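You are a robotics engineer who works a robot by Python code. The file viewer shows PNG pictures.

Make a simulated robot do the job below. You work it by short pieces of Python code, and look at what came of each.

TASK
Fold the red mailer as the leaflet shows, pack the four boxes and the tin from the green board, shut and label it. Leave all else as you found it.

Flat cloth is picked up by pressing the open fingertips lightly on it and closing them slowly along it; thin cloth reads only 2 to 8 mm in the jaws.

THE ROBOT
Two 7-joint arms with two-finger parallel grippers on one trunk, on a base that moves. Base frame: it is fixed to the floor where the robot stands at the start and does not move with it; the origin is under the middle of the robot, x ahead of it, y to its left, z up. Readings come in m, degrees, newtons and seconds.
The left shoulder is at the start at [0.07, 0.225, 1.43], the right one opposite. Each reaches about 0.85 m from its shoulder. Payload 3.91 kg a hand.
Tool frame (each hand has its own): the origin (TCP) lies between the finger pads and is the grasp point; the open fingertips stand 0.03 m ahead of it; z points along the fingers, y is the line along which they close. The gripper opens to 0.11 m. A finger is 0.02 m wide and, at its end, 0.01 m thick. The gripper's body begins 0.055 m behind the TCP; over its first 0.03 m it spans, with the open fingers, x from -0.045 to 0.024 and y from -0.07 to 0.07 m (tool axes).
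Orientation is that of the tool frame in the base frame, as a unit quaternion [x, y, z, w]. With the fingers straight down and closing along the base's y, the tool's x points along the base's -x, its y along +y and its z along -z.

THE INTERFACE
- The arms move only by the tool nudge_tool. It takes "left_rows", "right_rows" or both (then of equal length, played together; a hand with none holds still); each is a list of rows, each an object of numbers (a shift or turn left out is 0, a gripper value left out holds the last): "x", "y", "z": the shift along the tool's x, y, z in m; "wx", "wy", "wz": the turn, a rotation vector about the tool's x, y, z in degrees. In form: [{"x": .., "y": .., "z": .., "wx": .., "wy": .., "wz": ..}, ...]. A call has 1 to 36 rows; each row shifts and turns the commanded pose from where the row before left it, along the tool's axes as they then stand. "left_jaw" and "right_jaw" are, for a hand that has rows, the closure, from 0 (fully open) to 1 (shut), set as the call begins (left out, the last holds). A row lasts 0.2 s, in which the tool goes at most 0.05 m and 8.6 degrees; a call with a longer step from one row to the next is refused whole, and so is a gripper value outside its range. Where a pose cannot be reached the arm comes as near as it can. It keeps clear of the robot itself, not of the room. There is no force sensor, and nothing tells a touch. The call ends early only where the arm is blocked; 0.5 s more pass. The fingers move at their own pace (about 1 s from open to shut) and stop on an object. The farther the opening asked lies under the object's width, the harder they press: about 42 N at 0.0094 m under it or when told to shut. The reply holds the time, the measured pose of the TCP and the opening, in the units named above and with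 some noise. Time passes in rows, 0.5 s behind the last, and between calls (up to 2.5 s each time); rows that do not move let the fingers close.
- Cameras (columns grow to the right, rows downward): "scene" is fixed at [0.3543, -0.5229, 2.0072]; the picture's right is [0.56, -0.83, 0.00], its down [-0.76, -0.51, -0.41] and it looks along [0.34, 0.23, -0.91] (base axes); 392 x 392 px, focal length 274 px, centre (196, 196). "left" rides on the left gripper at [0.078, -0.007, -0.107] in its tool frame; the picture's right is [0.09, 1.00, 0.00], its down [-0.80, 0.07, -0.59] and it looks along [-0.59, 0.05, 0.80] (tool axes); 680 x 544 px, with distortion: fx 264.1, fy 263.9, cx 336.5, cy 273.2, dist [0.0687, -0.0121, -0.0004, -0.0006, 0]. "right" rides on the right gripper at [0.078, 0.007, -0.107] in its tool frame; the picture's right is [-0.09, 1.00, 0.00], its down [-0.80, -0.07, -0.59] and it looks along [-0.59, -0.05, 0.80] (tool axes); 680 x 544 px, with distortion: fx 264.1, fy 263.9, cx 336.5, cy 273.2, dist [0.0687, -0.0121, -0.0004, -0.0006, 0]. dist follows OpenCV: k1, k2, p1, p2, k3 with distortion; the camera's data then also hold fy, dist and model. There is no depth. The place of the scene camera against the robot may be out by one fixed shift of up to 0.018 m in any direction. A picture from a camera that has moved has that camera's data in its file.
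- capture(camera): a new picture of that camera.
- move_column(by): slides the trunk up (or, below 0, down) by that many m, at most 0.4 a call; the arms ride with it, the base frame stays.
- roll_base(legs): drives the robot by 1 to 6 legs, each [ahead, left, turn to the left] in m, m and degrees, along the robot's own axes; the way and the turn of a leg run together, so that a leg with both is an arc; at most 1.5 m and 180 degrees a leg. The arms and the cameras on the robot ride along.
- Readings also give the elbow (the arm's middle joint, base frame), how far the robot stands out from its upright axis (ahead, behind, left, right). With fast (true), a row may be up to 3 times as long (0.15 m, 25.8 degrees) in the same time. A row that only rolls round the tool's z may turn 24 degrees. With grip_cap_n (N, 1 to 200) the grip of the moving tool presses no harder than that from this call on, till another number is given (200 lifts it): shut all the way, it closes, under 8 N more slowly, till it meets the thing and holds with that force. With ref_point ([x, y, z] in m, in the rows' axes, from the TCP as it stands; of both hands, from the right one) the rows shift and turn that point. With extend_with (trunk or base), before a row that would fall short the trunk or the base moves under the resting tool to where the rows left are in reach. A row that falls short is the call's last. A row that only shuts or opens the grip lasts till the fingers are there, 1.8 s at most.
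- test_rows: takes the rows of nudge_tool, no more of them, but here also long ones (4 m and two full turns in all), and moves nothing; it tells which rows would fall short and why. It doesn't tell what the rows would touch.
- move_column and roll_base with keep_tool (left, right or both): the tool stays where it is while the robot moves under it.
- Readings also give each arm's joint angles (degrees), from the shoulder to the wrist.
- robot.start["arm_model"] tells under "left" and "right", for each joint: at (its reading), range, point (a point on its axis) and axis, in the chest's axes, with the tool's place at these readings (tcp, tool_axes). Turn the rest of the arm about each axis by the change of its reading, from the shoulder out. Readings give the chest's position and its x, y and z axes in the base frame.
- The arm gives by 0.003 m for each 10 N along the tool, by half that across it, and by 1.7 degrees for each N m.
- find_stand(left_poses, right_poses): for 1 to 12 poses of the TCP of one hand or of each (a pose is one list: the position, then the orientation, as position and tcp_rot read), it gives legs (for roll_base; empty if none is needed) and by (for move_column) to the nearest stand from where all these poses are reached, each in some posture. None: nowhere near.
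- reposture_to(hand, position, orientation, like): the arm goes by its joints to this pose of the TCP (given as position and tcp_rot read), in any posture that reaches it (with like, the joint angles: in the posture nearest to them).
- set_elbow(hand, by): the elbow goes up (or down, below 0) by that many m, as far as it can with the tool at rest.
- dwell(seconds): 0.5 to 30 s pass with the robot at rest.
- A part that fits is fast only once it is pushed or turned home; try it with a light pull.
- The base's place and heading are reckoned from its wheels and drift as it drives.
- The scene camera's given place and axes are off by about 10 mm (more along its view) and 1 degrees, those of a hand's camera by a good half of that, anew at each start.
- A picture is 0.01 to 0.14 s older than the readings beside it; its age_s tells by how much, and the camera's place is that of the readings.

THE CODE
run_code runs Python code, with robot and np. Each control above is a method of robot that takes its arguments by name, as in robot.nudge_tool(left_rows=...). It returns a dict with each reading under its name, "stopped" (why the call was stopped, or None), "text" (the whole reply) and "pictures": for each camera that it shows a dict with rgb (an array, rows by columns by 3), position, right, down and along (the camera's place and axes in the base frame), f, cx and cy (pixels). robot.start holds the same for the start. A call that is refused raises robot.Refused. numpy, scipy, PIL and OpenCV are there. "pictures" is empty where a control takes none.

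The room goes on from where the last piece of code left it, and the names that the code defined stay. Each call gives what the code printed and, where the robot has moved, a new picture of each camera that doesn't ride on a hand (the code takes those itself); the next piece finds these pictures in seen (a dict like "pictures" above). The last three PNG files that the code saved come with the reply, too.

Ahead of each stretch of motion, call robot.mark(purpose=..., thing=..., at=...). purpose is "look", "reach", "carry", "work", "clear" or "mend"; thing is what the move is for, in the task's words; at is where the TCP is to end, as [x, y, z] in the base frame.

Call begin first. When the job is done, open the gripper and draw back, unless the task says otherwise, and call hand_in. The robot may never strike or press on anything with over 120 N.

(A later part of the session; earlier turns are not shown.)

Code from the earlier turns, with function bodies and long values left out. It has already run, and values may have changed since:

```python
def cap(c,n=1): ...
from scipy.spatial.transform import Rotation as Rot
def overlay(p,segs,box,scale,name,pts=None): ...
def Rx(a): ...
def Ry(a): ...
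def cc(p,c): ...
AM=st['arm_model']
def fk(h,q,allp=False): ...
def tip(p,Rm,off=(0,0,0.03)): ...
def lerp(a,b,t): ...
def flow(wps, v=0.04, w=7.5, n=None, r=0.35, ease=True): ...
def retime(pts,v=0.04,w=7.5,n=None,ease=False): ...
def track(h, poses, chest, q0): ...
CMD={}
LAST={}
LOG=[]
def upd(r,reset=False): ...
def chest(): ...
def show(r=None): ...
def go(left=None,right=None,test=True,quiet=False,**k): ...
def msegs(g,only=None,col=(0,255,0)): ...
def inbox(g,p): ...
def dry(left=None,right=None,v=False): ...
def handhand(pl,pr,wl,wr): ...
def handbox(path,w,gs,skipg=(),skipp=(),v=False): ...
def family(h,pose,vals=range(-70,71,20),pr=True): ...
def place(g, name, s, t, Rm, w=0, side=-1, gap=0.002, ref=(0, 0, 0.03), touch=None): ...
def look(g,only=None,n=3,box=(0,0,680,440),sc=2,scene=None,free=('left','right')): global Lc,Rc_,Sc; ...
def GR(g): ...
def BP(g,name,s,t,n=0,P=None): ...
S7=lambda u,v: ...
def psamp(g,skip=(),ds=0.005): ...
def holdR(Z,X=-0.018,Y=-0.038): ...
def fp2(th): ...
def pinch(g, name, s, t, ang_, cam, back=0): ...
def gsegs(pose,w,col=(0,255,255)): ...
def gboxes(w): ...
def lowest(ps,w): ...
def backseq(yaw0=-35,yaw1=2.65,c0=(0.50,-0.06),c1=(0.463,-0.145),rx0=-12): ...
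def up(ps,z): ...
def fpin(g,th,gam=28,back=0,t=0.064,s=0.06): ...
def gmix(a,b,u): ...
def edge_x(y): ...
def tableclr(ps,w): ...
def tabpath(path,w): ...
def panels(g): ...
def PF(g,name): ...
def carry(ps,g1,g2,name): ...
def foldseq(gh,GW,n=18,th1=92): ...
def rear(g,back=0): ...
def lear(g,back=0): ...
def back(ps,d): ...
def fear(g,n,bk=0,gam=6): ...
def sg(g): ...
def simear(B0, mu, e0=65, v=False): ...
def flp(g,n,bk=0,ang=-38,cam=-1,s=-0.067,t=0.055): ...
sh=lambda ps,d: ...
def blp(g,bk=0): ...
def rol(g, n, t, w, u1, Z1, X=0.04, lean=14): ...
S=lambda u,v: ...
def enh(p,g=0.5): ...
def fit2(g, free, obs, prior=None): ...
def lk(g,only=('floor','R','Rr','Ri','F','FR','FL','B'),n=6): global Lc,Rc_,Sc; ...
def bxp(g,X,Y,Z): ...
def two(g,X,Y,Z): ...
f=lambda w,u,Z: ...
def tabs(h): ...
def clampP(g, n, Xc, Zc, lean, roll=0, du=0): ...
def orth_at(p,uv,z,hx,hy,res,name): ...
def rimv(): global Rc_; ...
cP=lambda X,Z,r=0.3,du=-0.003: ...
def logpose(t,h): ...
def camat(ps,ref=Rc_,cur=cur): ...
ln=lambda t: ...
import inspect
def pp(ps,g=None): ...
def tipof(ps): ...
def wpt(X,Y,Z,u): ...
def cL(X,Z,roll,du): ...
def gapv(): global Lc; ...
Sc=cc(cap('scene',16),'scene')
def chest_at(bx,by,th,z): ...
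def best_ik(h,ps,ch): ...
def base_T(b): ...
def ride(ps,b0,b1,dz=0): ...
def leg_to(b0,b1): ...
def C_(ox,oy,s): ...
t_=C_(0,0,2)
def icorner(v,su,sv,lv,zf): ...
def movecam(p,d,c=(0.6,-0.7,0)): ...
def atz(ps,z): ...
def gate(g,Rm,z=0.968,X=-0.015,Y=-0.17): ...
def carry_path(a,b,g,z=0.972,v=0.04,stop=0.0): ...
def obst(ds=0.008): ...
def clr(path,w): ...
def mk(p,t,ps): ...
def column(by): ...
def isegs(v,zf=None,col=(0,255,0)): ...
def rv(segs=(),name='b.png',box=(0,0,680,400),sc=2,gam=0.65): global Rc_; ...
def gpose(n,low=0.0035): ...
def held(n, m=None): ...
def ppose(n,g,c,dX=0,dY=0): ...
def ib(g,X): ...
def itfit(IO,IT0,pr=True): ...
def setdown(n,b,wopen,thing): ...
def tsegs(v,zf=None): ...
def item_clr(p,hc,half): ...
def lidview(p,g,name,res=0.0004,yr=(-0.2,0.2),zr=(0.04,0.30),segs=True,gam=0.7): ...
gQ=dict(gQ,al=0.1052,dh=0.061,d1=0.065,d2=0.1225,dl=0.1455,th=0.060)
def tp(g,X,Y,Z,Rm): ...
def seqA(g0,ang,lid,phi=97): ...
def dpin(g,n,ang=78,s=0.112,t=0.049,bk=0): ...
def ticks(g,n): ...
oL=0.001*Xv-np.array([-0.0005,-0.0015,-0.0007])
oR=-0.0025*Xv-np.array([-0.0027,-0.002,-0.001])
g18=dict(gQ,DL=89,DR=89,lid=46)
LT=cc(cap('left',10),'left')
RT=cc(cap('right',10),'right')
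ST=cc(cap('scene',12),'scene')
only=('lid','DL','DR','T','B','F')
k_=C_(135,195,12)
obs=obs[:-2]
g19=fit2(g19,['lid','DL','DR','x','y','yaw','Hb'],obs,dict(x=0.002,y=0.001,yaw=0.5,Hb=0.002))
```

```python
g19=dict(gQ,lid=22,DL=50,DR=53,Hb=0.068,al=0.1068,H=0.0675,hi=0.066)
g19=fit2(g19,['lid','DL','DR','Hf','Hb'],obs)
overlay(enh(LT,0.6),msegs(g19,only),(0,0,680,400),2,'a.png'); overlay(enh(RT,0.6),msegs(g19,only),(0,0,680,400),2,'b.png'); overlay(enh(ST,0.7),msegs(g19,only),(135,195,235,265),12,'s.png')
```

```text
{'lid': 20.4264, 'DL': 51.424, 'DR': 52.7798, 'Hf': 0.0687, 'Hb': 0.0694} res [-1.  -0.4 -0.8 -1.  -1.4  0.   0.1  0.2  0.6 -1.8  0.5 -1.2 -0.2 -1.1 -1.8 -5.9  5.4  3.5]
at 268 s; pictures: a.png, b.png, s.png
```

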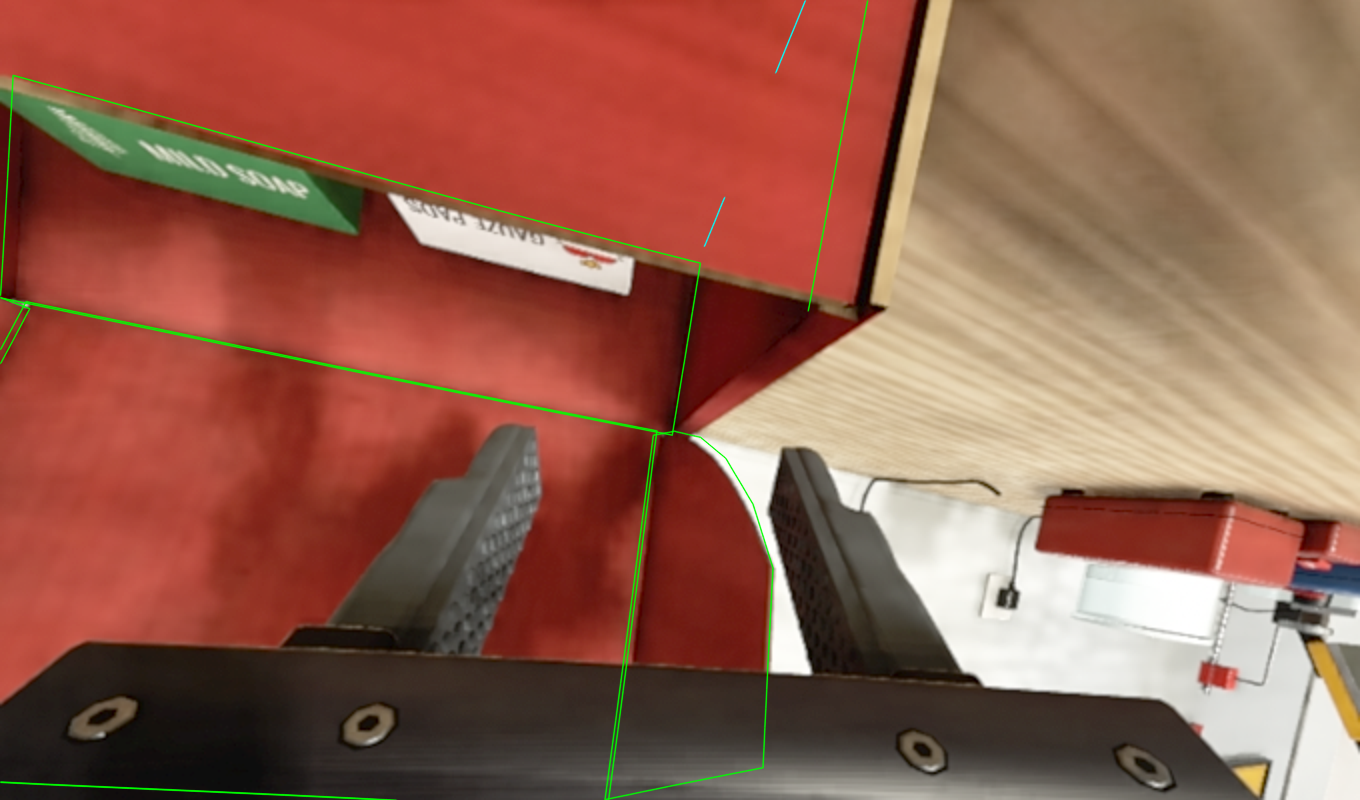

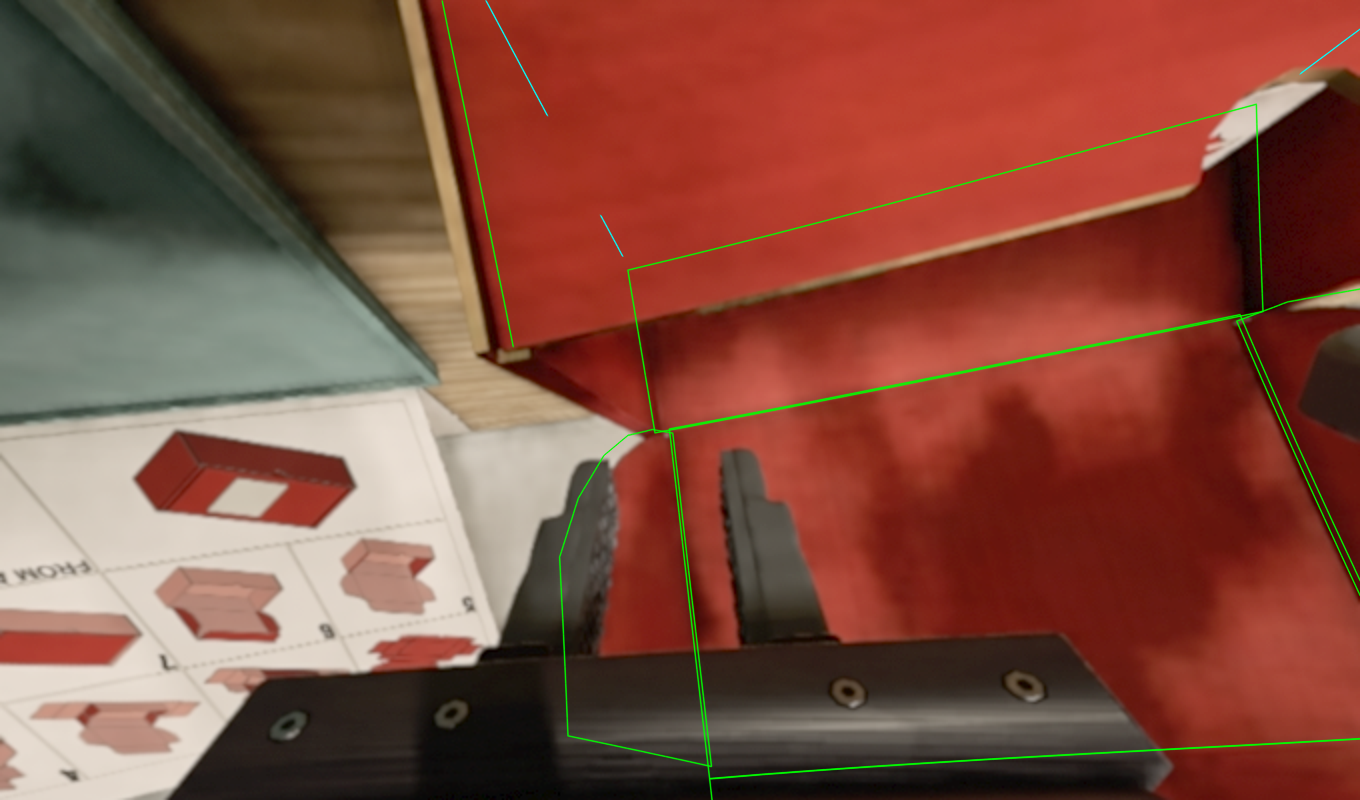

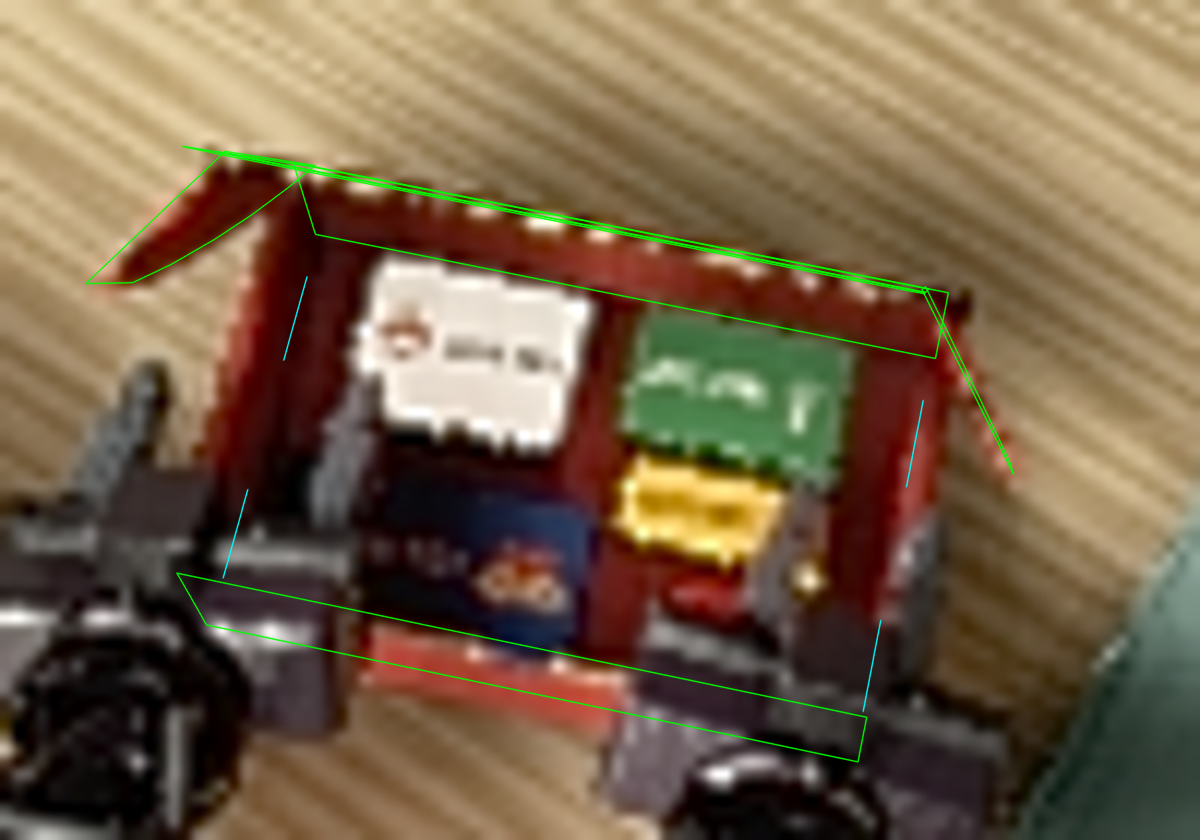

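```python
g19=dict(g19,lid=21.0,Hb=0.0688,Hf=0.067)
def gsh(g,dX,dY=0): c=bxp(g,dX,dY,0); return dict(g,x=c[0],y=c[1])
def tpin(g,ang=72,t=0.040,ov=0.021,bk=0):
    # left hand on the tuck flap's left edge, camera toward the flap's tip
    for cam in (1,-1):
        ps=pinch(g,'T',0.103-ov,t,ang,cam,0.03+bk)
        if ps[1][:,0]@PF(g,'T')[1][:,1]>0: return ps
def strad(g,om,w,t=0.043,Y=0.0,roll=10,gap=0.0):
    # right hand; near finger's pad-side tip edge on the tuck's outer face; om: wrist direction from +X toward +Z
    c=BP(g,'T',Y,t,-0.0027-gap); o=np.radians(om); z=-np.array([np.cos(o),0,np.sin(o)]); x=np.array([0,-1.,0]); y=np.cross(z,x)
    M=np.c_[x,y,z]@Ry(-roll); M=GR(g)@M; near=M[:,1]*np.sign(-M[:,1]@GR(g)[:,0])
    return (c-near*w/2-0.03*M[:,2]-0.0093*M[:,0]*(roll>0)*0.5,M)
def stopP(g,w=0.024,Y=0.05,Z=0.048,roll=25,gap=0.0,lean=0):
    M=GR(g)@Rx(-roll)@np.c_[[0,1,0],[1,0,0],[0,0,-1]]
    return tip(bxp(g,g['b']+0.0027+gap+0.009+w/2,Y,Z),M)
def sim(dX,dz,pr=True):
    ch=(chest()[0]+[0,0,dz],chest()[1]); g=g19; cl,cr=CMD['left'],CMD['right']
    P={}
    for h,n,c in (('left','L',cl),('right','R',cr)):
        p0=dpin(g,n); out=PF(g,'D'+n)[1][:,1]; pre=sh(p0,0.042*out)
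        P[h]=flow([c,sh(back(c,0.03),(0,0,0.005)),sh(pre,0.02*out),pre],v=0.03,r=0.45)+[p0]
    gs=[dict(g,DL=52+44*u,DR=52+44*u,lid=21-6*np.sin(u*np.pi*0.6)) for u in np.linspace(0,1,8)[1:]]
    gs+=[dict(gsh(g,dX*u),DL=96-5*u*u,DR=96-5*u*u,lid=15.3+(47-15.3)*u) for u in np.linspace(0,1,8)[1:]]
    gE=gs[-1]
    L=P['left']+[dpin(x,'L') for x in gs]; R=P['right']+[dpin(x,'R') for x in gs]; iL=[len(P['left'])-1,len(L)-1]; iR=[len(P['right'])-1,len(R)-1]
    e=L[-1]; t0=tpin(gE); Yg=GR(g)[:,1]
    L+=flow([e,back(e,0.05),sh(lerp(back(e,0.06),back(t0,0.07),0.55),0.03*Yg),back(t0,0.045),t0],v=0.035); iL.append(len(L)-1)
    L+=[tpin(dict(gE,T=th)) for th in np.linspace(0,85,11)[1:]]; iL.append(len(L)-1)
    g55=dict(gE,T=55); L+=[tpin(dict(gE,T=th)) for th in (75,65,55)]
    e=L[-1]; sp=stopP(gE)
    L+=flow([e,back(e,0.045),sh(lerp(back(e,0.06),sp,0.6),0.06*Yg+[0,0,0.02]),sh(back(sp,0.03),0.02*GR(g)[:,0]),sp],v=0.035); iL.append(len(L)-1)
    e=R[-1]; s1=strad(g55,112,0.06)
    R+=flow([e,back(e,0.055),sh(lerp(back(e,0.07),s1,0.5),-0.04*Yg+[0,0,0.06]),back(s1,0.03),s1],v=0.035); iR.append(len(R)-1)
    R+=[strad(dict(gE,T=th),om,0.06) for th,om in ((70,118),(85,124),(100,130),(108,133))]+[strad(dict(gE,T=108,lid=l),133,0.06) for l in (55,63,70)]; iR.append(len(R)-1)
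    for h,P_,ii in (('left',L,iL),('right',R,iR)):
        Q=track(h,P_,ch,LAST[h+'_joint angles']); print(h,dX,dz,'err',Q[:,7].max().round(0),'maxstep',np.abs(np.diff(Q[:,:7],axis=0)).max().round(0),'min',Q.min(0).round(0)[:7],'max',Q.max(0).round(0)[:7])
        if pr: print(Q[ii].round(0))
    return L,R,gE
np.set_printoptions(linewidth=160)
L_,R_,gE=sim(0,0); _=sim(-0.02,0); _=sim(0,-0.05)
print(pp(tpin(gE),gE)); print(pp(strad(dict(gE,T=108,lid=70),133,0.06),gE)); print(pp(stopP(gE),gE))
```

```text
left 0 0 err 0.0 maxstep 30.0 min [  20.    5. -147.   34.  -51.  -73.   59.] max [111.  75. -52. 125.  21.  66. 172.]
[[ 110.   33. -141.  107.  -28.  -20.  115.    0.]
 [  91.   23. -147.  109.   -1.  -70.  142.    0.]
 [  27.   61.  -53.   98.  -26.   37.  172.    0.]
 [  26.   46.  -68.   72.    8.   66.   97.    0.]
 [  81.    6. -135.   36.  -27.   45.   59.    0.]]
right 0 0 err 0.0 maxstep 10.0 min [  80.  -14. -147.   98.  -56.  -76.  104.] max [ 130.   39. -119.  128.  -10.   -2.  172.]
[[ 104.   31. -133.  105.  -35.  -23.  119.    0.]
 [  90.   14. -141.  105.  -30.  -70.  170.    0.]
 [ 125.   -5. -144.  106.  -25.   -3.  104.    0.]
 [ 106.  -12. -147.  104.  -33.  -40.  107.    0.]]
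left -0.02 0 err 0.0 maxstep 45.0 min [  16.   10. -147.   43.  -51.  -74.   53.] max [111.  81. -50. 128.  48.  65. 172.]
[[ 110.   33. -141.  107.  -28.  -20.  115.    0.]
 [  86.   28. -147.  111.   19.  -72.  121.    0.]
 [  23.   63.  -51.  102.  -24.   36.  172.    0.]
 [  23.   48.  -67.   76.    7.   65.   95.    0.]
 [  82.   11. -127.   45.  -34.   37.   53.    0.]]
right -0.02 0 err 0.0 maxstep 9.0 min [  80.  -17. -147.   98.  -56.  -80.  107.] max [ 131.   39. -119.  131.  -10.   -4.  172.]
[[ 104.   31. -133.  105.  -35.  -23.  119.    0.]
 [  89.   15. -140.  108.  -32.  -74.  171.    0.]
 [ 127.   -6. -143.  110.  -25.   -5.  107.    0.]
 [ 107.  -15. -147.  107.  -35.  -41.  112.    0.]]
left 0 -0.05 err 0.0 maxstep 51.0 min [   9.    9. -147.   37.  -61.  -73.   44.] max [118.  79. -31. 131.  -7.  61. 172.]
[[ 108.   43. -127.  110.  -42.  -19.  111.    0.]
 [  99.   25. -143.  116.  -22.  -69.  158.    0.]
 [  18.   59.  -33.  104.  -39.   32.  172.    0.]
 [  20.   50.  -53.   83.  -11.   61.   88.    0.]
 [  84.   10. -119.   40.  -47.   38.   44.    0.]]
right 0 -0.05 err 0.0 maxstep 10.0 min [  78.    7. -131.   99.  -72.  -78.   88.] max [114.  52. -99. 131. -18.  -7. 167.]
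[[  93.   42. -107.  108.  -53.  -27.  111.    0.]
 [  91.   26. -131.  113.  -31.  -72.  157.    0.]
 [ 111.   15. -117.  107.  -54.   -8.   88.    0.]
 [ 102.    7. -129.  109.  -45.  -44.   92.    0.]]
tcp [-0.068  0.111  0.2  ] tip [-0.061  0.082  0.194] z [ 0.23 -0.95 -0.21] x [-0.7  -0.31  0.65] y [-0.68 -0.   -0.73]
tcp [-0.064 -0.001  0.117] tip [-0.044  0.005  0.095] z [ 0.67  0.17 -0.72] x [ 0.12 -0.98 -0.13] y [-0.73  0.   -0.68]
tcp [0.098 0.063 0.075] tip [0.098 0.05  0.048] z [ 0.   -0.42 -0.91] x [ 0.    0.91 -0.42] y [ 1. -0.  0.]
at 268 s; pictures: none, as the robot has not moved
```

```python
def selfmotion(h,q,ch,dzs):
    q=np.array(q[:7],float); p0,R0,pts,_=fk(h,q,True); z0=pts[3][2]; rg=np.array(AM[h]['range']); out=[]; nv=None
    for it in range(600):
        p,Rm,pts,axs=fk(h,q,True); J=np.vstack([np.cross(axs,p-pts).T,0.25*axs.T]); n=np.linalg.svd(J)[2][-1]
        if nv is None: n*=-np.sign(sum(n[i]*np.cross(axs[i],pts[3]-pts[i])[2] for i in range(3)))
        elif n@nv<0: n=-n
        nv=n; e=np.r_[p0-p,0.25*Rot.from_matrix(R0@Rm.T).as_rotvec()]; q=q+np.degrees(np.linalg.pinv(J)@e)+n*1.0
        if ((q<rg[:,0])|(q>rg[:,1])).any(): print(h,'limit at',round(pts[3][2]-z0,3),q.round(0)); break
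        if len(out)<len(dzs) and pts[3][2]-z0<dzs[len(out)]: out.append(q.copy()); print(h,dzs[len(out)-1],q.round(0))
        if len(out)==len(dzs): break
    return out
SM={h:selfmotion(h,LAST[h+'_joint angles'],chest(),[-0.03,-0.06,-0.1,-0.15,-0.2,-0.24]) for h in('left','right')}
for h,n in (('left','L'),('right','R')):
    print(h,'re-pinch family'); family(h,dpin(g19,n),range(-60,61,30))
```

```text
left -0.03 [  77.   34. -134.  108.   19.  -70.  115.]
left -0.06 [  69.   37. -127.  107.   31.  -68.   98.]
left -0.1 [  57.   40. -115.  106.   42.  -65.   78.]
left -0.15 [ 38.  41. -95. 105.  48. -58.  59.]
left -0.2 [ 18.  36. -71. 105.  48. -51.  41.]
left -0.24 [  0.  25. -49. 106.  43. -42.  23.]
right -0.03 [  73.   30. -129.  106.   19.  -74.  113.]
right -0.06 [  65.   32. -124.  105.   35.  -72.   93.]
right -0.1 [  54.   34. -113.  103.   49.  -68.   72.]
right -0.15 [ 37.  34. -95. 102.  56. -61.  51.]
right -0.2 [ 16.  29. -71. 102.  55. -50.  32.]
right -0.24 [ -7.  10. -41. 104.  44. -35.   7.]
left re-pinch family
    [ 11.   8.  -2. 103. -60. -74.  26.]
    [ 44.  45. -55. 103. -60. -43.  77.]
    [  4.  -2.   0. 106. -30. -79. -10.]
    [ 107.   36. -138.  106.  -30.  -21.  113.]
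    [  2.  -7.  -3. 108.   0. -80. -38.]
    [  4. -11.  -6. 106.  30. -79. -67.]
    [   9.  -22.   -2.  103.   60.  -74. -103.]
right re-pinch family
    [ 15.  13. -14. 102. -60. -72.  40.]
    [ 51.  42. -65. 102. -60. -44.  86.]
    [  6.   3.  -9. 106. -30. -78.   2.]
    [ 109.   26. -140.  106.  -30.  -21.  124.]
    [  3.  -2. -12. 107.   0. -79. -27.]
    [  4.  -7. -14. 106.  30. -78. -56.]
    [  8. -20. -10. 102.  60. -72. -94.]
at 268 s; pictures: none, as the robot has not moved
```

```python
CAMS_T=1
def tpin(g,ang=72,t=0.040,ov=0.021,bk=0):
    for cam in (1,-1):
        ps=pinch(g,'T',0.103-ov,t,ang,cam,0.03+bk)
        if CAMS_T*ps[1][:,0]@PF(g,'T')[1][:,1]>0: return ps
def stopP(g,w=0.024,Y=0.05,Z=0.048,roll=25,gap=0.0):
    if CAMS_T>0: return tip(bxp(g,g['b']+0.0027+gap+0.009+w/2,Y,Z),GR(g)@Rx(-roll)@np.c_[[0,1,0],[1,0,0],[0,0,-1]])
    return tip(bxp(g,g['b']+0.0027+gap+0.0093,Y,Z),GR(g)@Rx(-roll)@np.c_[[1,0,0],[0,-1,0],[0,0,-1]])
src=inspect.getsource(sim).replace("LAST[h+'_joint angles']","Q0[h]"); exec(src)
for i in (2,3,4):
    for CAMS_T in (1,-1):
        Q0={h:SM[h][i] for h in SM}; print('elbow',i,'cam',CAMS_T); L_,R_,gE=sim(0,0)
```

```text
elbow 2 cam 1
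left 0 0 err 0.0 maxstep 32.0 min [  20.    5. -144.   34.  -73.  -71.   59.] max [ 87.  77. -52. 125.  44.  66. 172.]
[[  67.   50.  -84.  104.  -52.  -34.   89.    0.]
 [  80.   33. -139.  108.   25.  -68.  108.    0.]
 [  27.   61.  -53.   98.  -26.   37.  172.    0.]
 [  26.   46.  -68.   72.    8.   66.   97.    0.]
 [  81.    6. -135.   36.  -27.   45.   59.    0.]]
right 0 0 err 0.0 maxstep 19.0 min [  40.   20. -139.   92.  -83.  -77.   61.] max [ 85.  53. -55. 127.  50. -26. 140.]
[[  50.   41.  -63.  102.  -61.  -45.   85.    0.]
 [  77.   30. -134.  106.   18.  -72.  111.    0.]
 [  83.   21.  -95.  101.  -69.  -27.   73.    0.]
 [  79.   20. -116.  103.  -36.  -56.   61.    0.]]
elbow 2 cam -1
left 0 0 err 0.0 maxstep 37.0 min [  48.    7. -147.   45.  -73.  -71.  -26.] max [ 94.  68. -76. 118.  84.  46. 146.]
[[  67.   50.  -84.  104.  -52.  -34.   89.    0.]
 [  80.   33. -139.  108.   25.  -68.  108.    0.]
 [  90.   55. -144.   97.   35.   35.   26.    0.]
 [  48.   34. -123.   50.   84.   46.  -26.    0.]
 [  87.    7. -147.   46.  -11.   43.  -15.    0.]]
right 0 0 err 0.0 maxstep 19.0 min [  40.   20. -139.   92.  -83.  -77.   61.] max [ 85.  53. -55. 127.  50. -26. 140.]
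[[  50.   41.  -63.  102.  -61.  -45.   85.    0.]
 [  77.   30. -134.  106.   18.  -72.  111.    0.]
 [  83.   21.  -95.  101.  -69.  -27.   73.    0.]
 [  79.   20. -116.  103.  -36.  -56.   61.    0.]]
elbow 3 cam 1
left 0 0 err 0.0 maxstep 25.0 min [  20.    5. -136.   34.  -80.  -68.   57.] max [ 84.  78. -52. 125.  50.  66. 172.]
[[  49.   47.  -63.  103.  -58.  -41.   80.    0.]
 [  70.   38. -130.  107.   35.  -66.   90.    0.]
 [  27.   61.  -53.   98.  -26.   37.  172.    0.]
 [  26.   46.  -68.   72.    8.   66.   97.    0.]
 [  81.    6. -135.   36.  -27.   45.   59.    0.]]
right 0 0 err 0.0 maxstep 21.0 min [  24.   20. -139.   92.  -84.  -77.   49.] max [ 84.  50. -38. 127.  58. -27. 138.]
[[  36.   35.  -44.  101.  -65.  -53.   75.    0.]
 [  77.   30. -133.  106.   19.  -72.  110.    0.]
 [  82.   21.  -93.  101.  -70.  -28.   73.    0.]
 [  78.   20. -115.  104.  -36.  -56.   60.    0.]]
elbow 3 cam -1
left 0 0 err 0.0 maxstep 20.0 min [  35.    7. -147.   45.  -80.  -69.  -26.] max [ 94.  68. -56. 118.  84.  46. 137.]
[[  49.   47.  -63.  103.  -58.  -41.   80.    0.]
 [  70.   38. -130.  107.   35.  -66.   90.    0.]
 [  90.   55. -144.   97.   35.   35.   26.    0.]
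 [  48.   34. -123.   50.   84.   46.  -26.    0.]
 [  87.    7. -147.   46.  -11.   43.  -15.    0.]]
right 0 0 err 0.0 maxstep 21.0 min [  24.   20. -139.   92.  -84.  -77.   49.] max [ 84.  50. -38. 127.  58. -27. 138.]
[[  36.   35.  -44.  101.  -65.  -53.   75.    0.]
 [  77.   30. -133.  106.   19.  -72.  110.    0.]
 [  82.   21.  -93.  101.  -70.  -28.   73.    0.]
 [  78.   20. -115.  104.  -36.  -56.   60.    0.]]
elbow 4 cam 1
left 0 0 err 0.0 maxstep 21.0 min [  14.    5. -136.   34.  -84.  -67.   39.] max [ 84.  78. -32. 125.  50.  66. 172.]
[[  31.   38.  -38.  102.  -65.  -50.   68.    0.]
 [  65.   40. -125.  107.   39.  -64.   82.    0.]
 [  27.   61.  -53.   98.  -26.   37.  172.    0.]
 [  26.   46.  -68.   72.    8.   66.   97.    0.]
 [  81.    6. -135.   36.  -27.   45.   59.    0.]]
right 0 0 err 0.0 maxstep 21.0 min [   5.    6. -137.   98.  -84.  -87.   29.] max [ 76.  53. -14. 127.  57. -37.  93.]
[[  19.   19.  -19.  101.  -65.  -68.   51.    0.]
 [  67.   34. -126.  105.   35.  -69.   87.    0.]
 [  67.   20.  -76.   98.  -81.  -38.   66.    0.]
 [  67.   26. -104.  104.  -30.  -60.   43.    0.]]
elbow 4 cam -1
left 0 0 err 0.0 maxstep 20.0 min [  14.    7. -147.   45.  -84.  -67.  -26.] max [ 94.  68. -32. 118.  84.  46. 131.]
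[[  31.   38.  -38.  102.  -65.  -50.   68.    0.]
 [  65.   40. -125.  107.   39.  -64.   82.    0.]
 [  90.   55. -144.   97.   35.   35.   26.    0.]
 [  48.   34. -123.   50.   84.   46.  -26.    0.]
 [  87.    7. -147.   46.  -11.   43.  -15.    0.]]
right 0 0 err 0.0 maxstep 21.0 min [   5.    6. -137.   98.  -84.  -87.   29.] max [ 76.  53. -14. 127.  57. -37.  93.]
[[  19.   19.  -19.  101.  -65.  -68.   51.    0.]
 [  67.   34. -126.  105.   35.  -69.   87.    0.]
 [  67.   20.  -76.   98.  -81.  -38.   66.    0.]
 [  67.   26. -104.  104.  -30.  -60.   43.    0.]]
at 268 s; pictures: none, as the robot has not moved
```

```python
CAMS_T=1
mk('mend','red mailer: lid side flaps',dpin(g19,'R'))
for h,by in (('left',-0.15),('right',-0.10)):
    r=robot.set_elbow(hand=h,by=by); upd(r); LOG.append(r['text']); print(r['stopped'])
show(r)
AP={}
for h,n,o in (('left','L',oL),('right','R',oR)):
    c=CMD[h]; p0=sh(dpin(g19,n),o); out=PF(g19,'D'+n)[1][:,1]; pre=sh(p0,0.04*out)
    AP[h]=flow([c,sh(back(c,0.03),(0,0,0.005)),sh(pre,0.02*out),pre],v=0.03,r=0.45)
    handbox(AP[h],0.06 if h=='left' else 0.03,g19)
handhand(AP['left'],AP['right'],0.04,0.03); clr(AP['right'],0.03); dry(AP['left'],AP['right'])
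```

```text
None
None
left pos [ 0.5264 -0.222   0.9685] meas-cmd mm [-2.6 -0.7 -2.1] deg [ 0.3  0.  -0.3] w 0.06 q [ 39  41 -96 105  47 -59  60]
right pos [ 0.599  -0.4054  0.9713] meas-cmd mm [-3.  -1.9  0.4] deg [-0.  -0.3 -0.1] w 0.0299 q [  55   34 -114  103   47  -68   74]
t 271.3 stopped None base [0.1035, -0.5192, 22.5] chest [0.1067, -0.5197, 1.3739]
box (0.023, 3, 'tip', 'DL') table (0.107, 0, 'fin')
box (0.018, 8, 'tip', 'DR') table (0.083, 0, 'cam')
hands (np.float64(0.076), 0, 'body', 'body')
obst (np.float64(0.085), 5, 'cam')
every row is in reach
left 10 end [ 47.  54. -64. 109. -53. -39.  79.   0.] min [ 37.  42. -97. 108. -53. -60.  58.   0.] max [ 47.  59. -64. 117.  49. -39.  80.   0.]
right 10 end [ 47.  48. -64. 108. -56. -44.  84.   0.] min [  41.   34. -115.  106.  -56.  -70.   72.    0.] max [ 56.  52. -64. 116.  48. -44.  85.   0.]
at 271 s; pictures: scene
```

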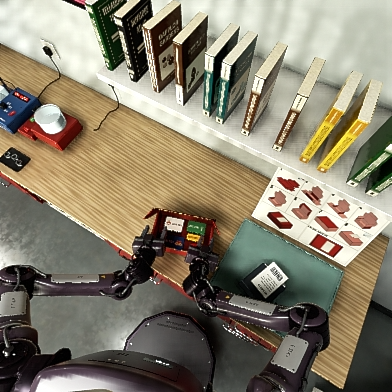

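```python
r=go(AP['left'],AP['right'],left_jaw=1-0.03/0.11)
LU=cc(cap('left',10),'left'); RU=cc(cap('right',10),'right')
def ticks(g,n):
    return [(BP(g,'D'+n,s,t,0),BP(g,'D'+n,s,t,-0.0025),(0,255,255)) for s,t in ((0.002,0),(0.05,0),(0.1,0),(0.022,0.039),(0.042,0.052),(0.065,0.061),(0.08,0.061),(0.095,0.061))]
overlay(enh(LU,0.6),ticks(g19,'L'),(200,130,460,345),4.5,'a.png'); overlay(enh(RU,0.5),ticks(g19,'R'),(200,130,460,345),4.5,'b.png')
```

```text
EXTRA ["left joints allow a turn about the tool's z of: [280.0, -210.0]", "right joints allow a turn about the tool's z of: [230.0, -290.0]"]
left pos [ 0.5106 -0.1614  1.0094] meas-cmd mm [-1.8 -2.4 -0.7] deg [ 0.1 -0.2 -0.4] w 0.0298 q [ 46  55 -64 110 -53 -40  79]
right pos [ 0.6302 -0.4616  1.0084] meas-cmd mm [-2.  -2.3 -1.6] deg [ 0.3 -0.4 -0.1] w 0.0299 q [ 49  50 -67 110 -55 -44  86]
t 273.7 stopped None base [0.1035, -0.5192, 22.5] chest [0.1085, -0.5188, 1.3736]
at 274 s; pictures: scene, a.png, b.png
```

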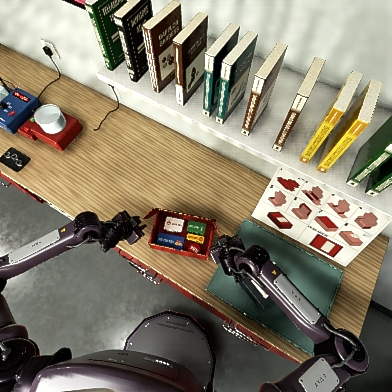

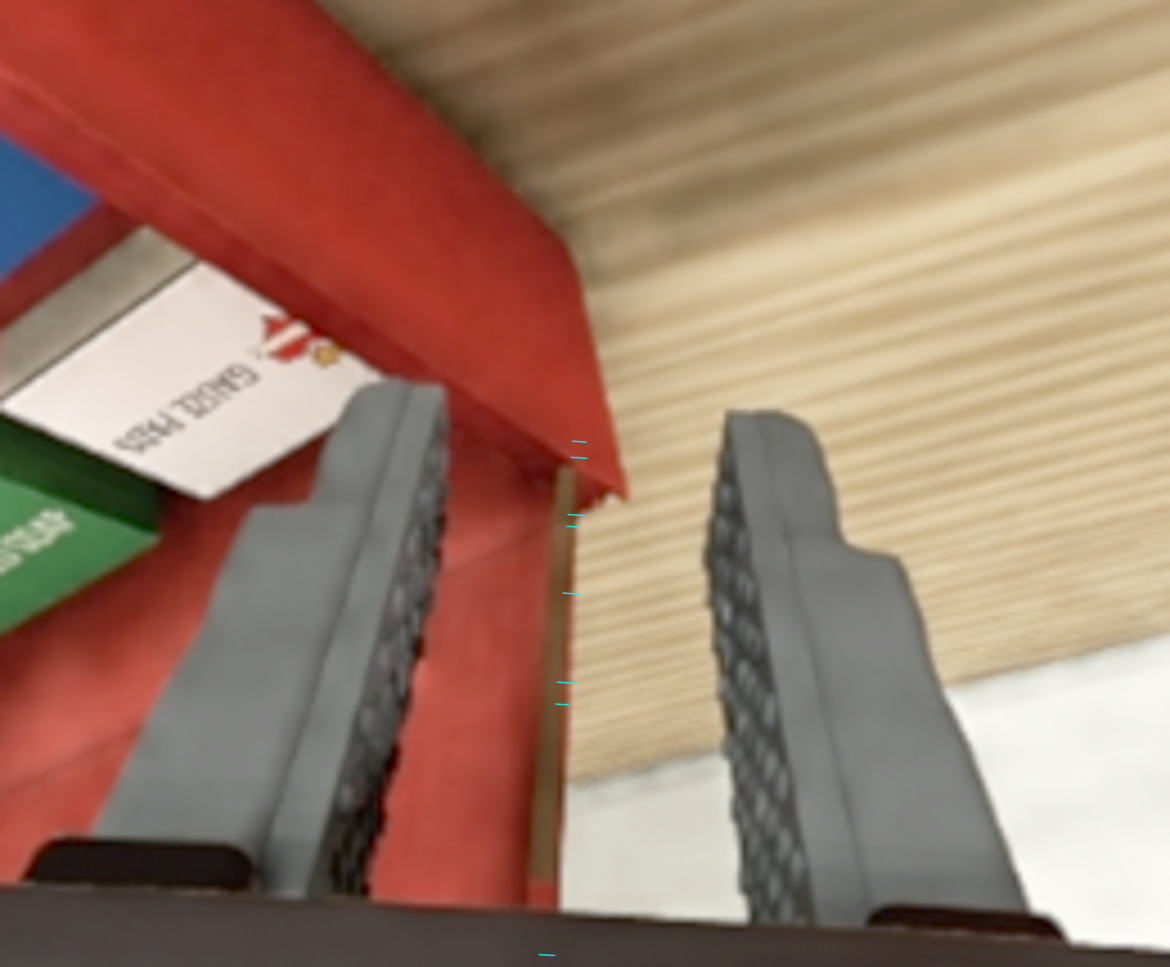

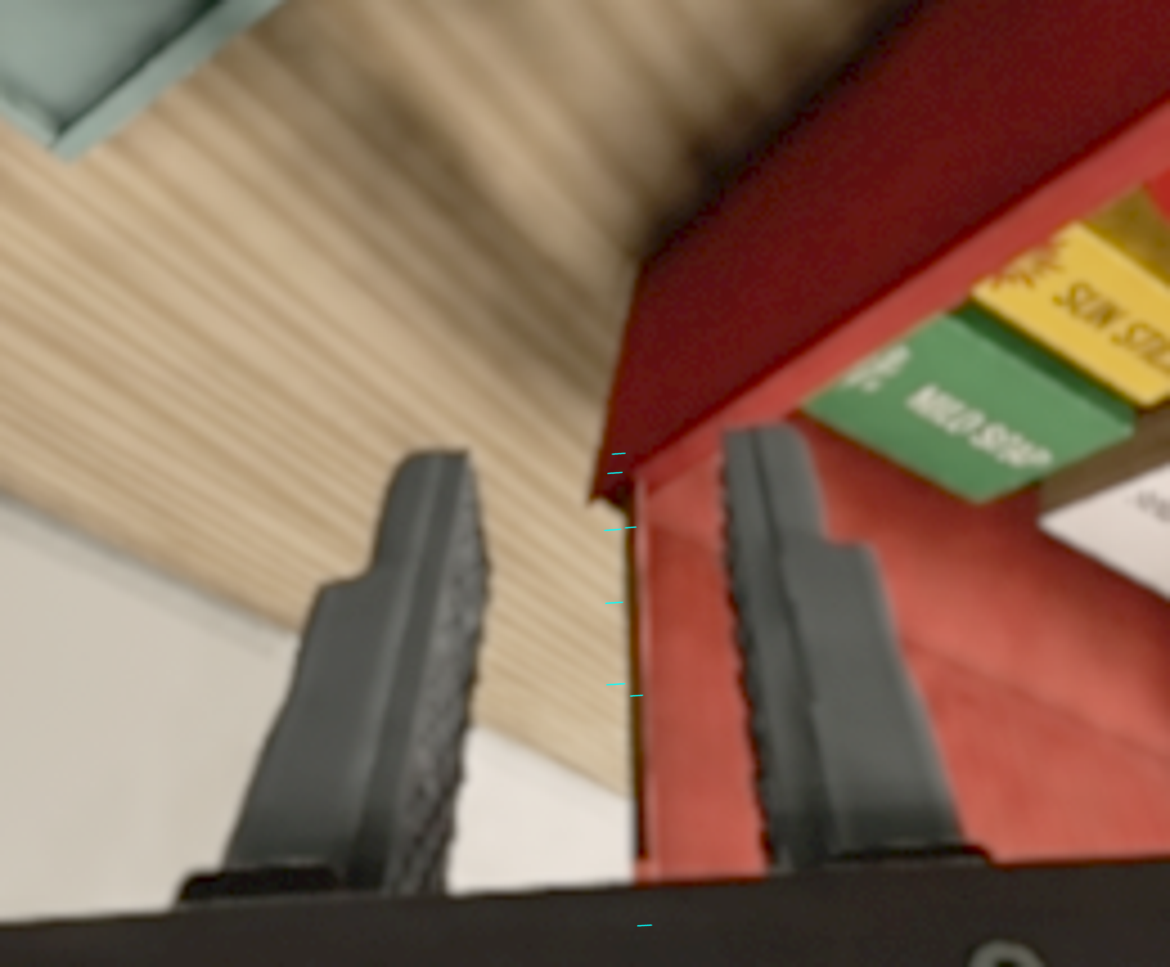

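```python
g19=dict(g19,lid=21.8,DL=53.2,DR=54.2)
pL0,pR0=sh(dpin(g19,'L'),oL),sh(dpin(g19,'R'),oR)
gs1=[dict(g19,DL=53.2+45.8*u,DR=54.2+44.8*u,lid=21.8-6.5*np.sin(u*np.pi*0.6)) for u in np.linspace(0,1,8)[1:]]
gs2=[dict(g19,DL=99-6*u**3,DR=99-6*u**3,lid=15.6+(47-15.6)*u) for u in (0.1,0.26,0.42,0.58,0.74,0.9,1.0)]
L1_=[sh(dpin(x,'L'),oL) for x in gs1+gs2]; R1_=[sh(dpin(x,'R'),oR) for x in gs1+gs2]
handbox(L1_,0.002,gs1+gs2,skipp=('DL',)); handbox(R1_,0.002,gs1+gs2,skipp=('DR',))
inL=retime([CMD['left'],pL0],v=0.02,ease=True); inR=retime([CMD['right'],pR0],v=0.02,n=len(inL),ease=True)
dry(inL+L1_,inR+R1_)
mk('mend','red mailer: lid side flaps',pR0)
r=go(inL,inR,quiet=True)
r=go([pL0],[pR0],left_jaw=1.0,right_jaw=1.0)
assert max(r['left_gripper_width'],r['right_gripper_width'])<0.004 and min(r['left_gripper_width'],r['right_gripper_width'])>0.001
mk('work','red mailer: lid side flaps and lid',R1_[-1])
r=go(L1_[:10],R1_[:10])
lk((gs1+gs2)[9],only=('lid','DL','DR','T','Lr','Rr','B','floor'))
overlay(enh(Sc,0.7),[],(120,160,260,300),8,'s.png')
```

```text
box (0.005, 6, 'body', 'T') table (0.094, 13, 'cam')
box (0.006, 6, 'body', 'T') table (0.07, 13, 'cam')
every row is in reach
left 17 end [  73.   37. -132.  107.   32.  -67.   96.    0.] min [  45.   30. -132.   95.  -80.  -67.   80.    0.] max [ 73.  52. -56. 111.  32. -40. 140.   0.]
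right 17 end [  79.   28. -134.  106.   11.  -73.  121.    0.] min [  47.   24. -134.   92.  -83.  -73.   86.    0.] max [ 79.  47. -58. 108.  11. -44. 145.   0.]
EXTRA ["left joints allow a turn about the tool's z of: [290.0, -220.0]", "right joints allow a turn about the tool's z of: [230.0, -300.0]"]
EXTRA ["left joints allow a turn about the tool's z of: [290.0, -220.0]", "right joints allow a turn about the tool's z of: [230.0, -300.0]"]
left pos [ 0.5442 -0.1732  1.0177] meas-cmd mm [-3.1 -0.2 -2.2] deg [-0.   0.1 -0.1] w 0.0022 q [ 50  48 -64 105 -56 -42  83]
right pos [ 0.646  -0.4289  1.0184] meas-cmd mm [-2.5 -3.4 -1.6] deg [ 0.5 -0.1  0.1] w 0.0023 q [ 51  44 -66 105 -58 -45  88]
t 275.4 stopped None base [0.1035, -0.5192, 22.5] chest [0.1073, -0.5179, 1.3704]
EXTRA ["left joints allow a turn about the tool's z of: [360.0, -190.0]", "right joints allow a turn about the tool's z of: [190.0, -360.0]"]
left pos [ 0.5418 -0.2161  1.0051] meas-cmd mm [-2.4 -2.2 -0.2] deg [ 0.2 -0.1 -0.2] w 0.0022 q [ 46  42 -71 109 -44 -65 124]
right pos [ 0.6154 -0.401   1.0043] meas-cmd mm [-2.9 -2.1 -1.3] deg [-0.1 -0.3  0.1] w 0.0018 q [ 52  36 -76 106 -50 -66 134]
t 277.9 stopped None base [0.1035, -0.5192, 22.5] chest [0.1073, -0.5205, 1.3729]
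at 278 s; pictures: scene, a.png, b.png, s.png
```

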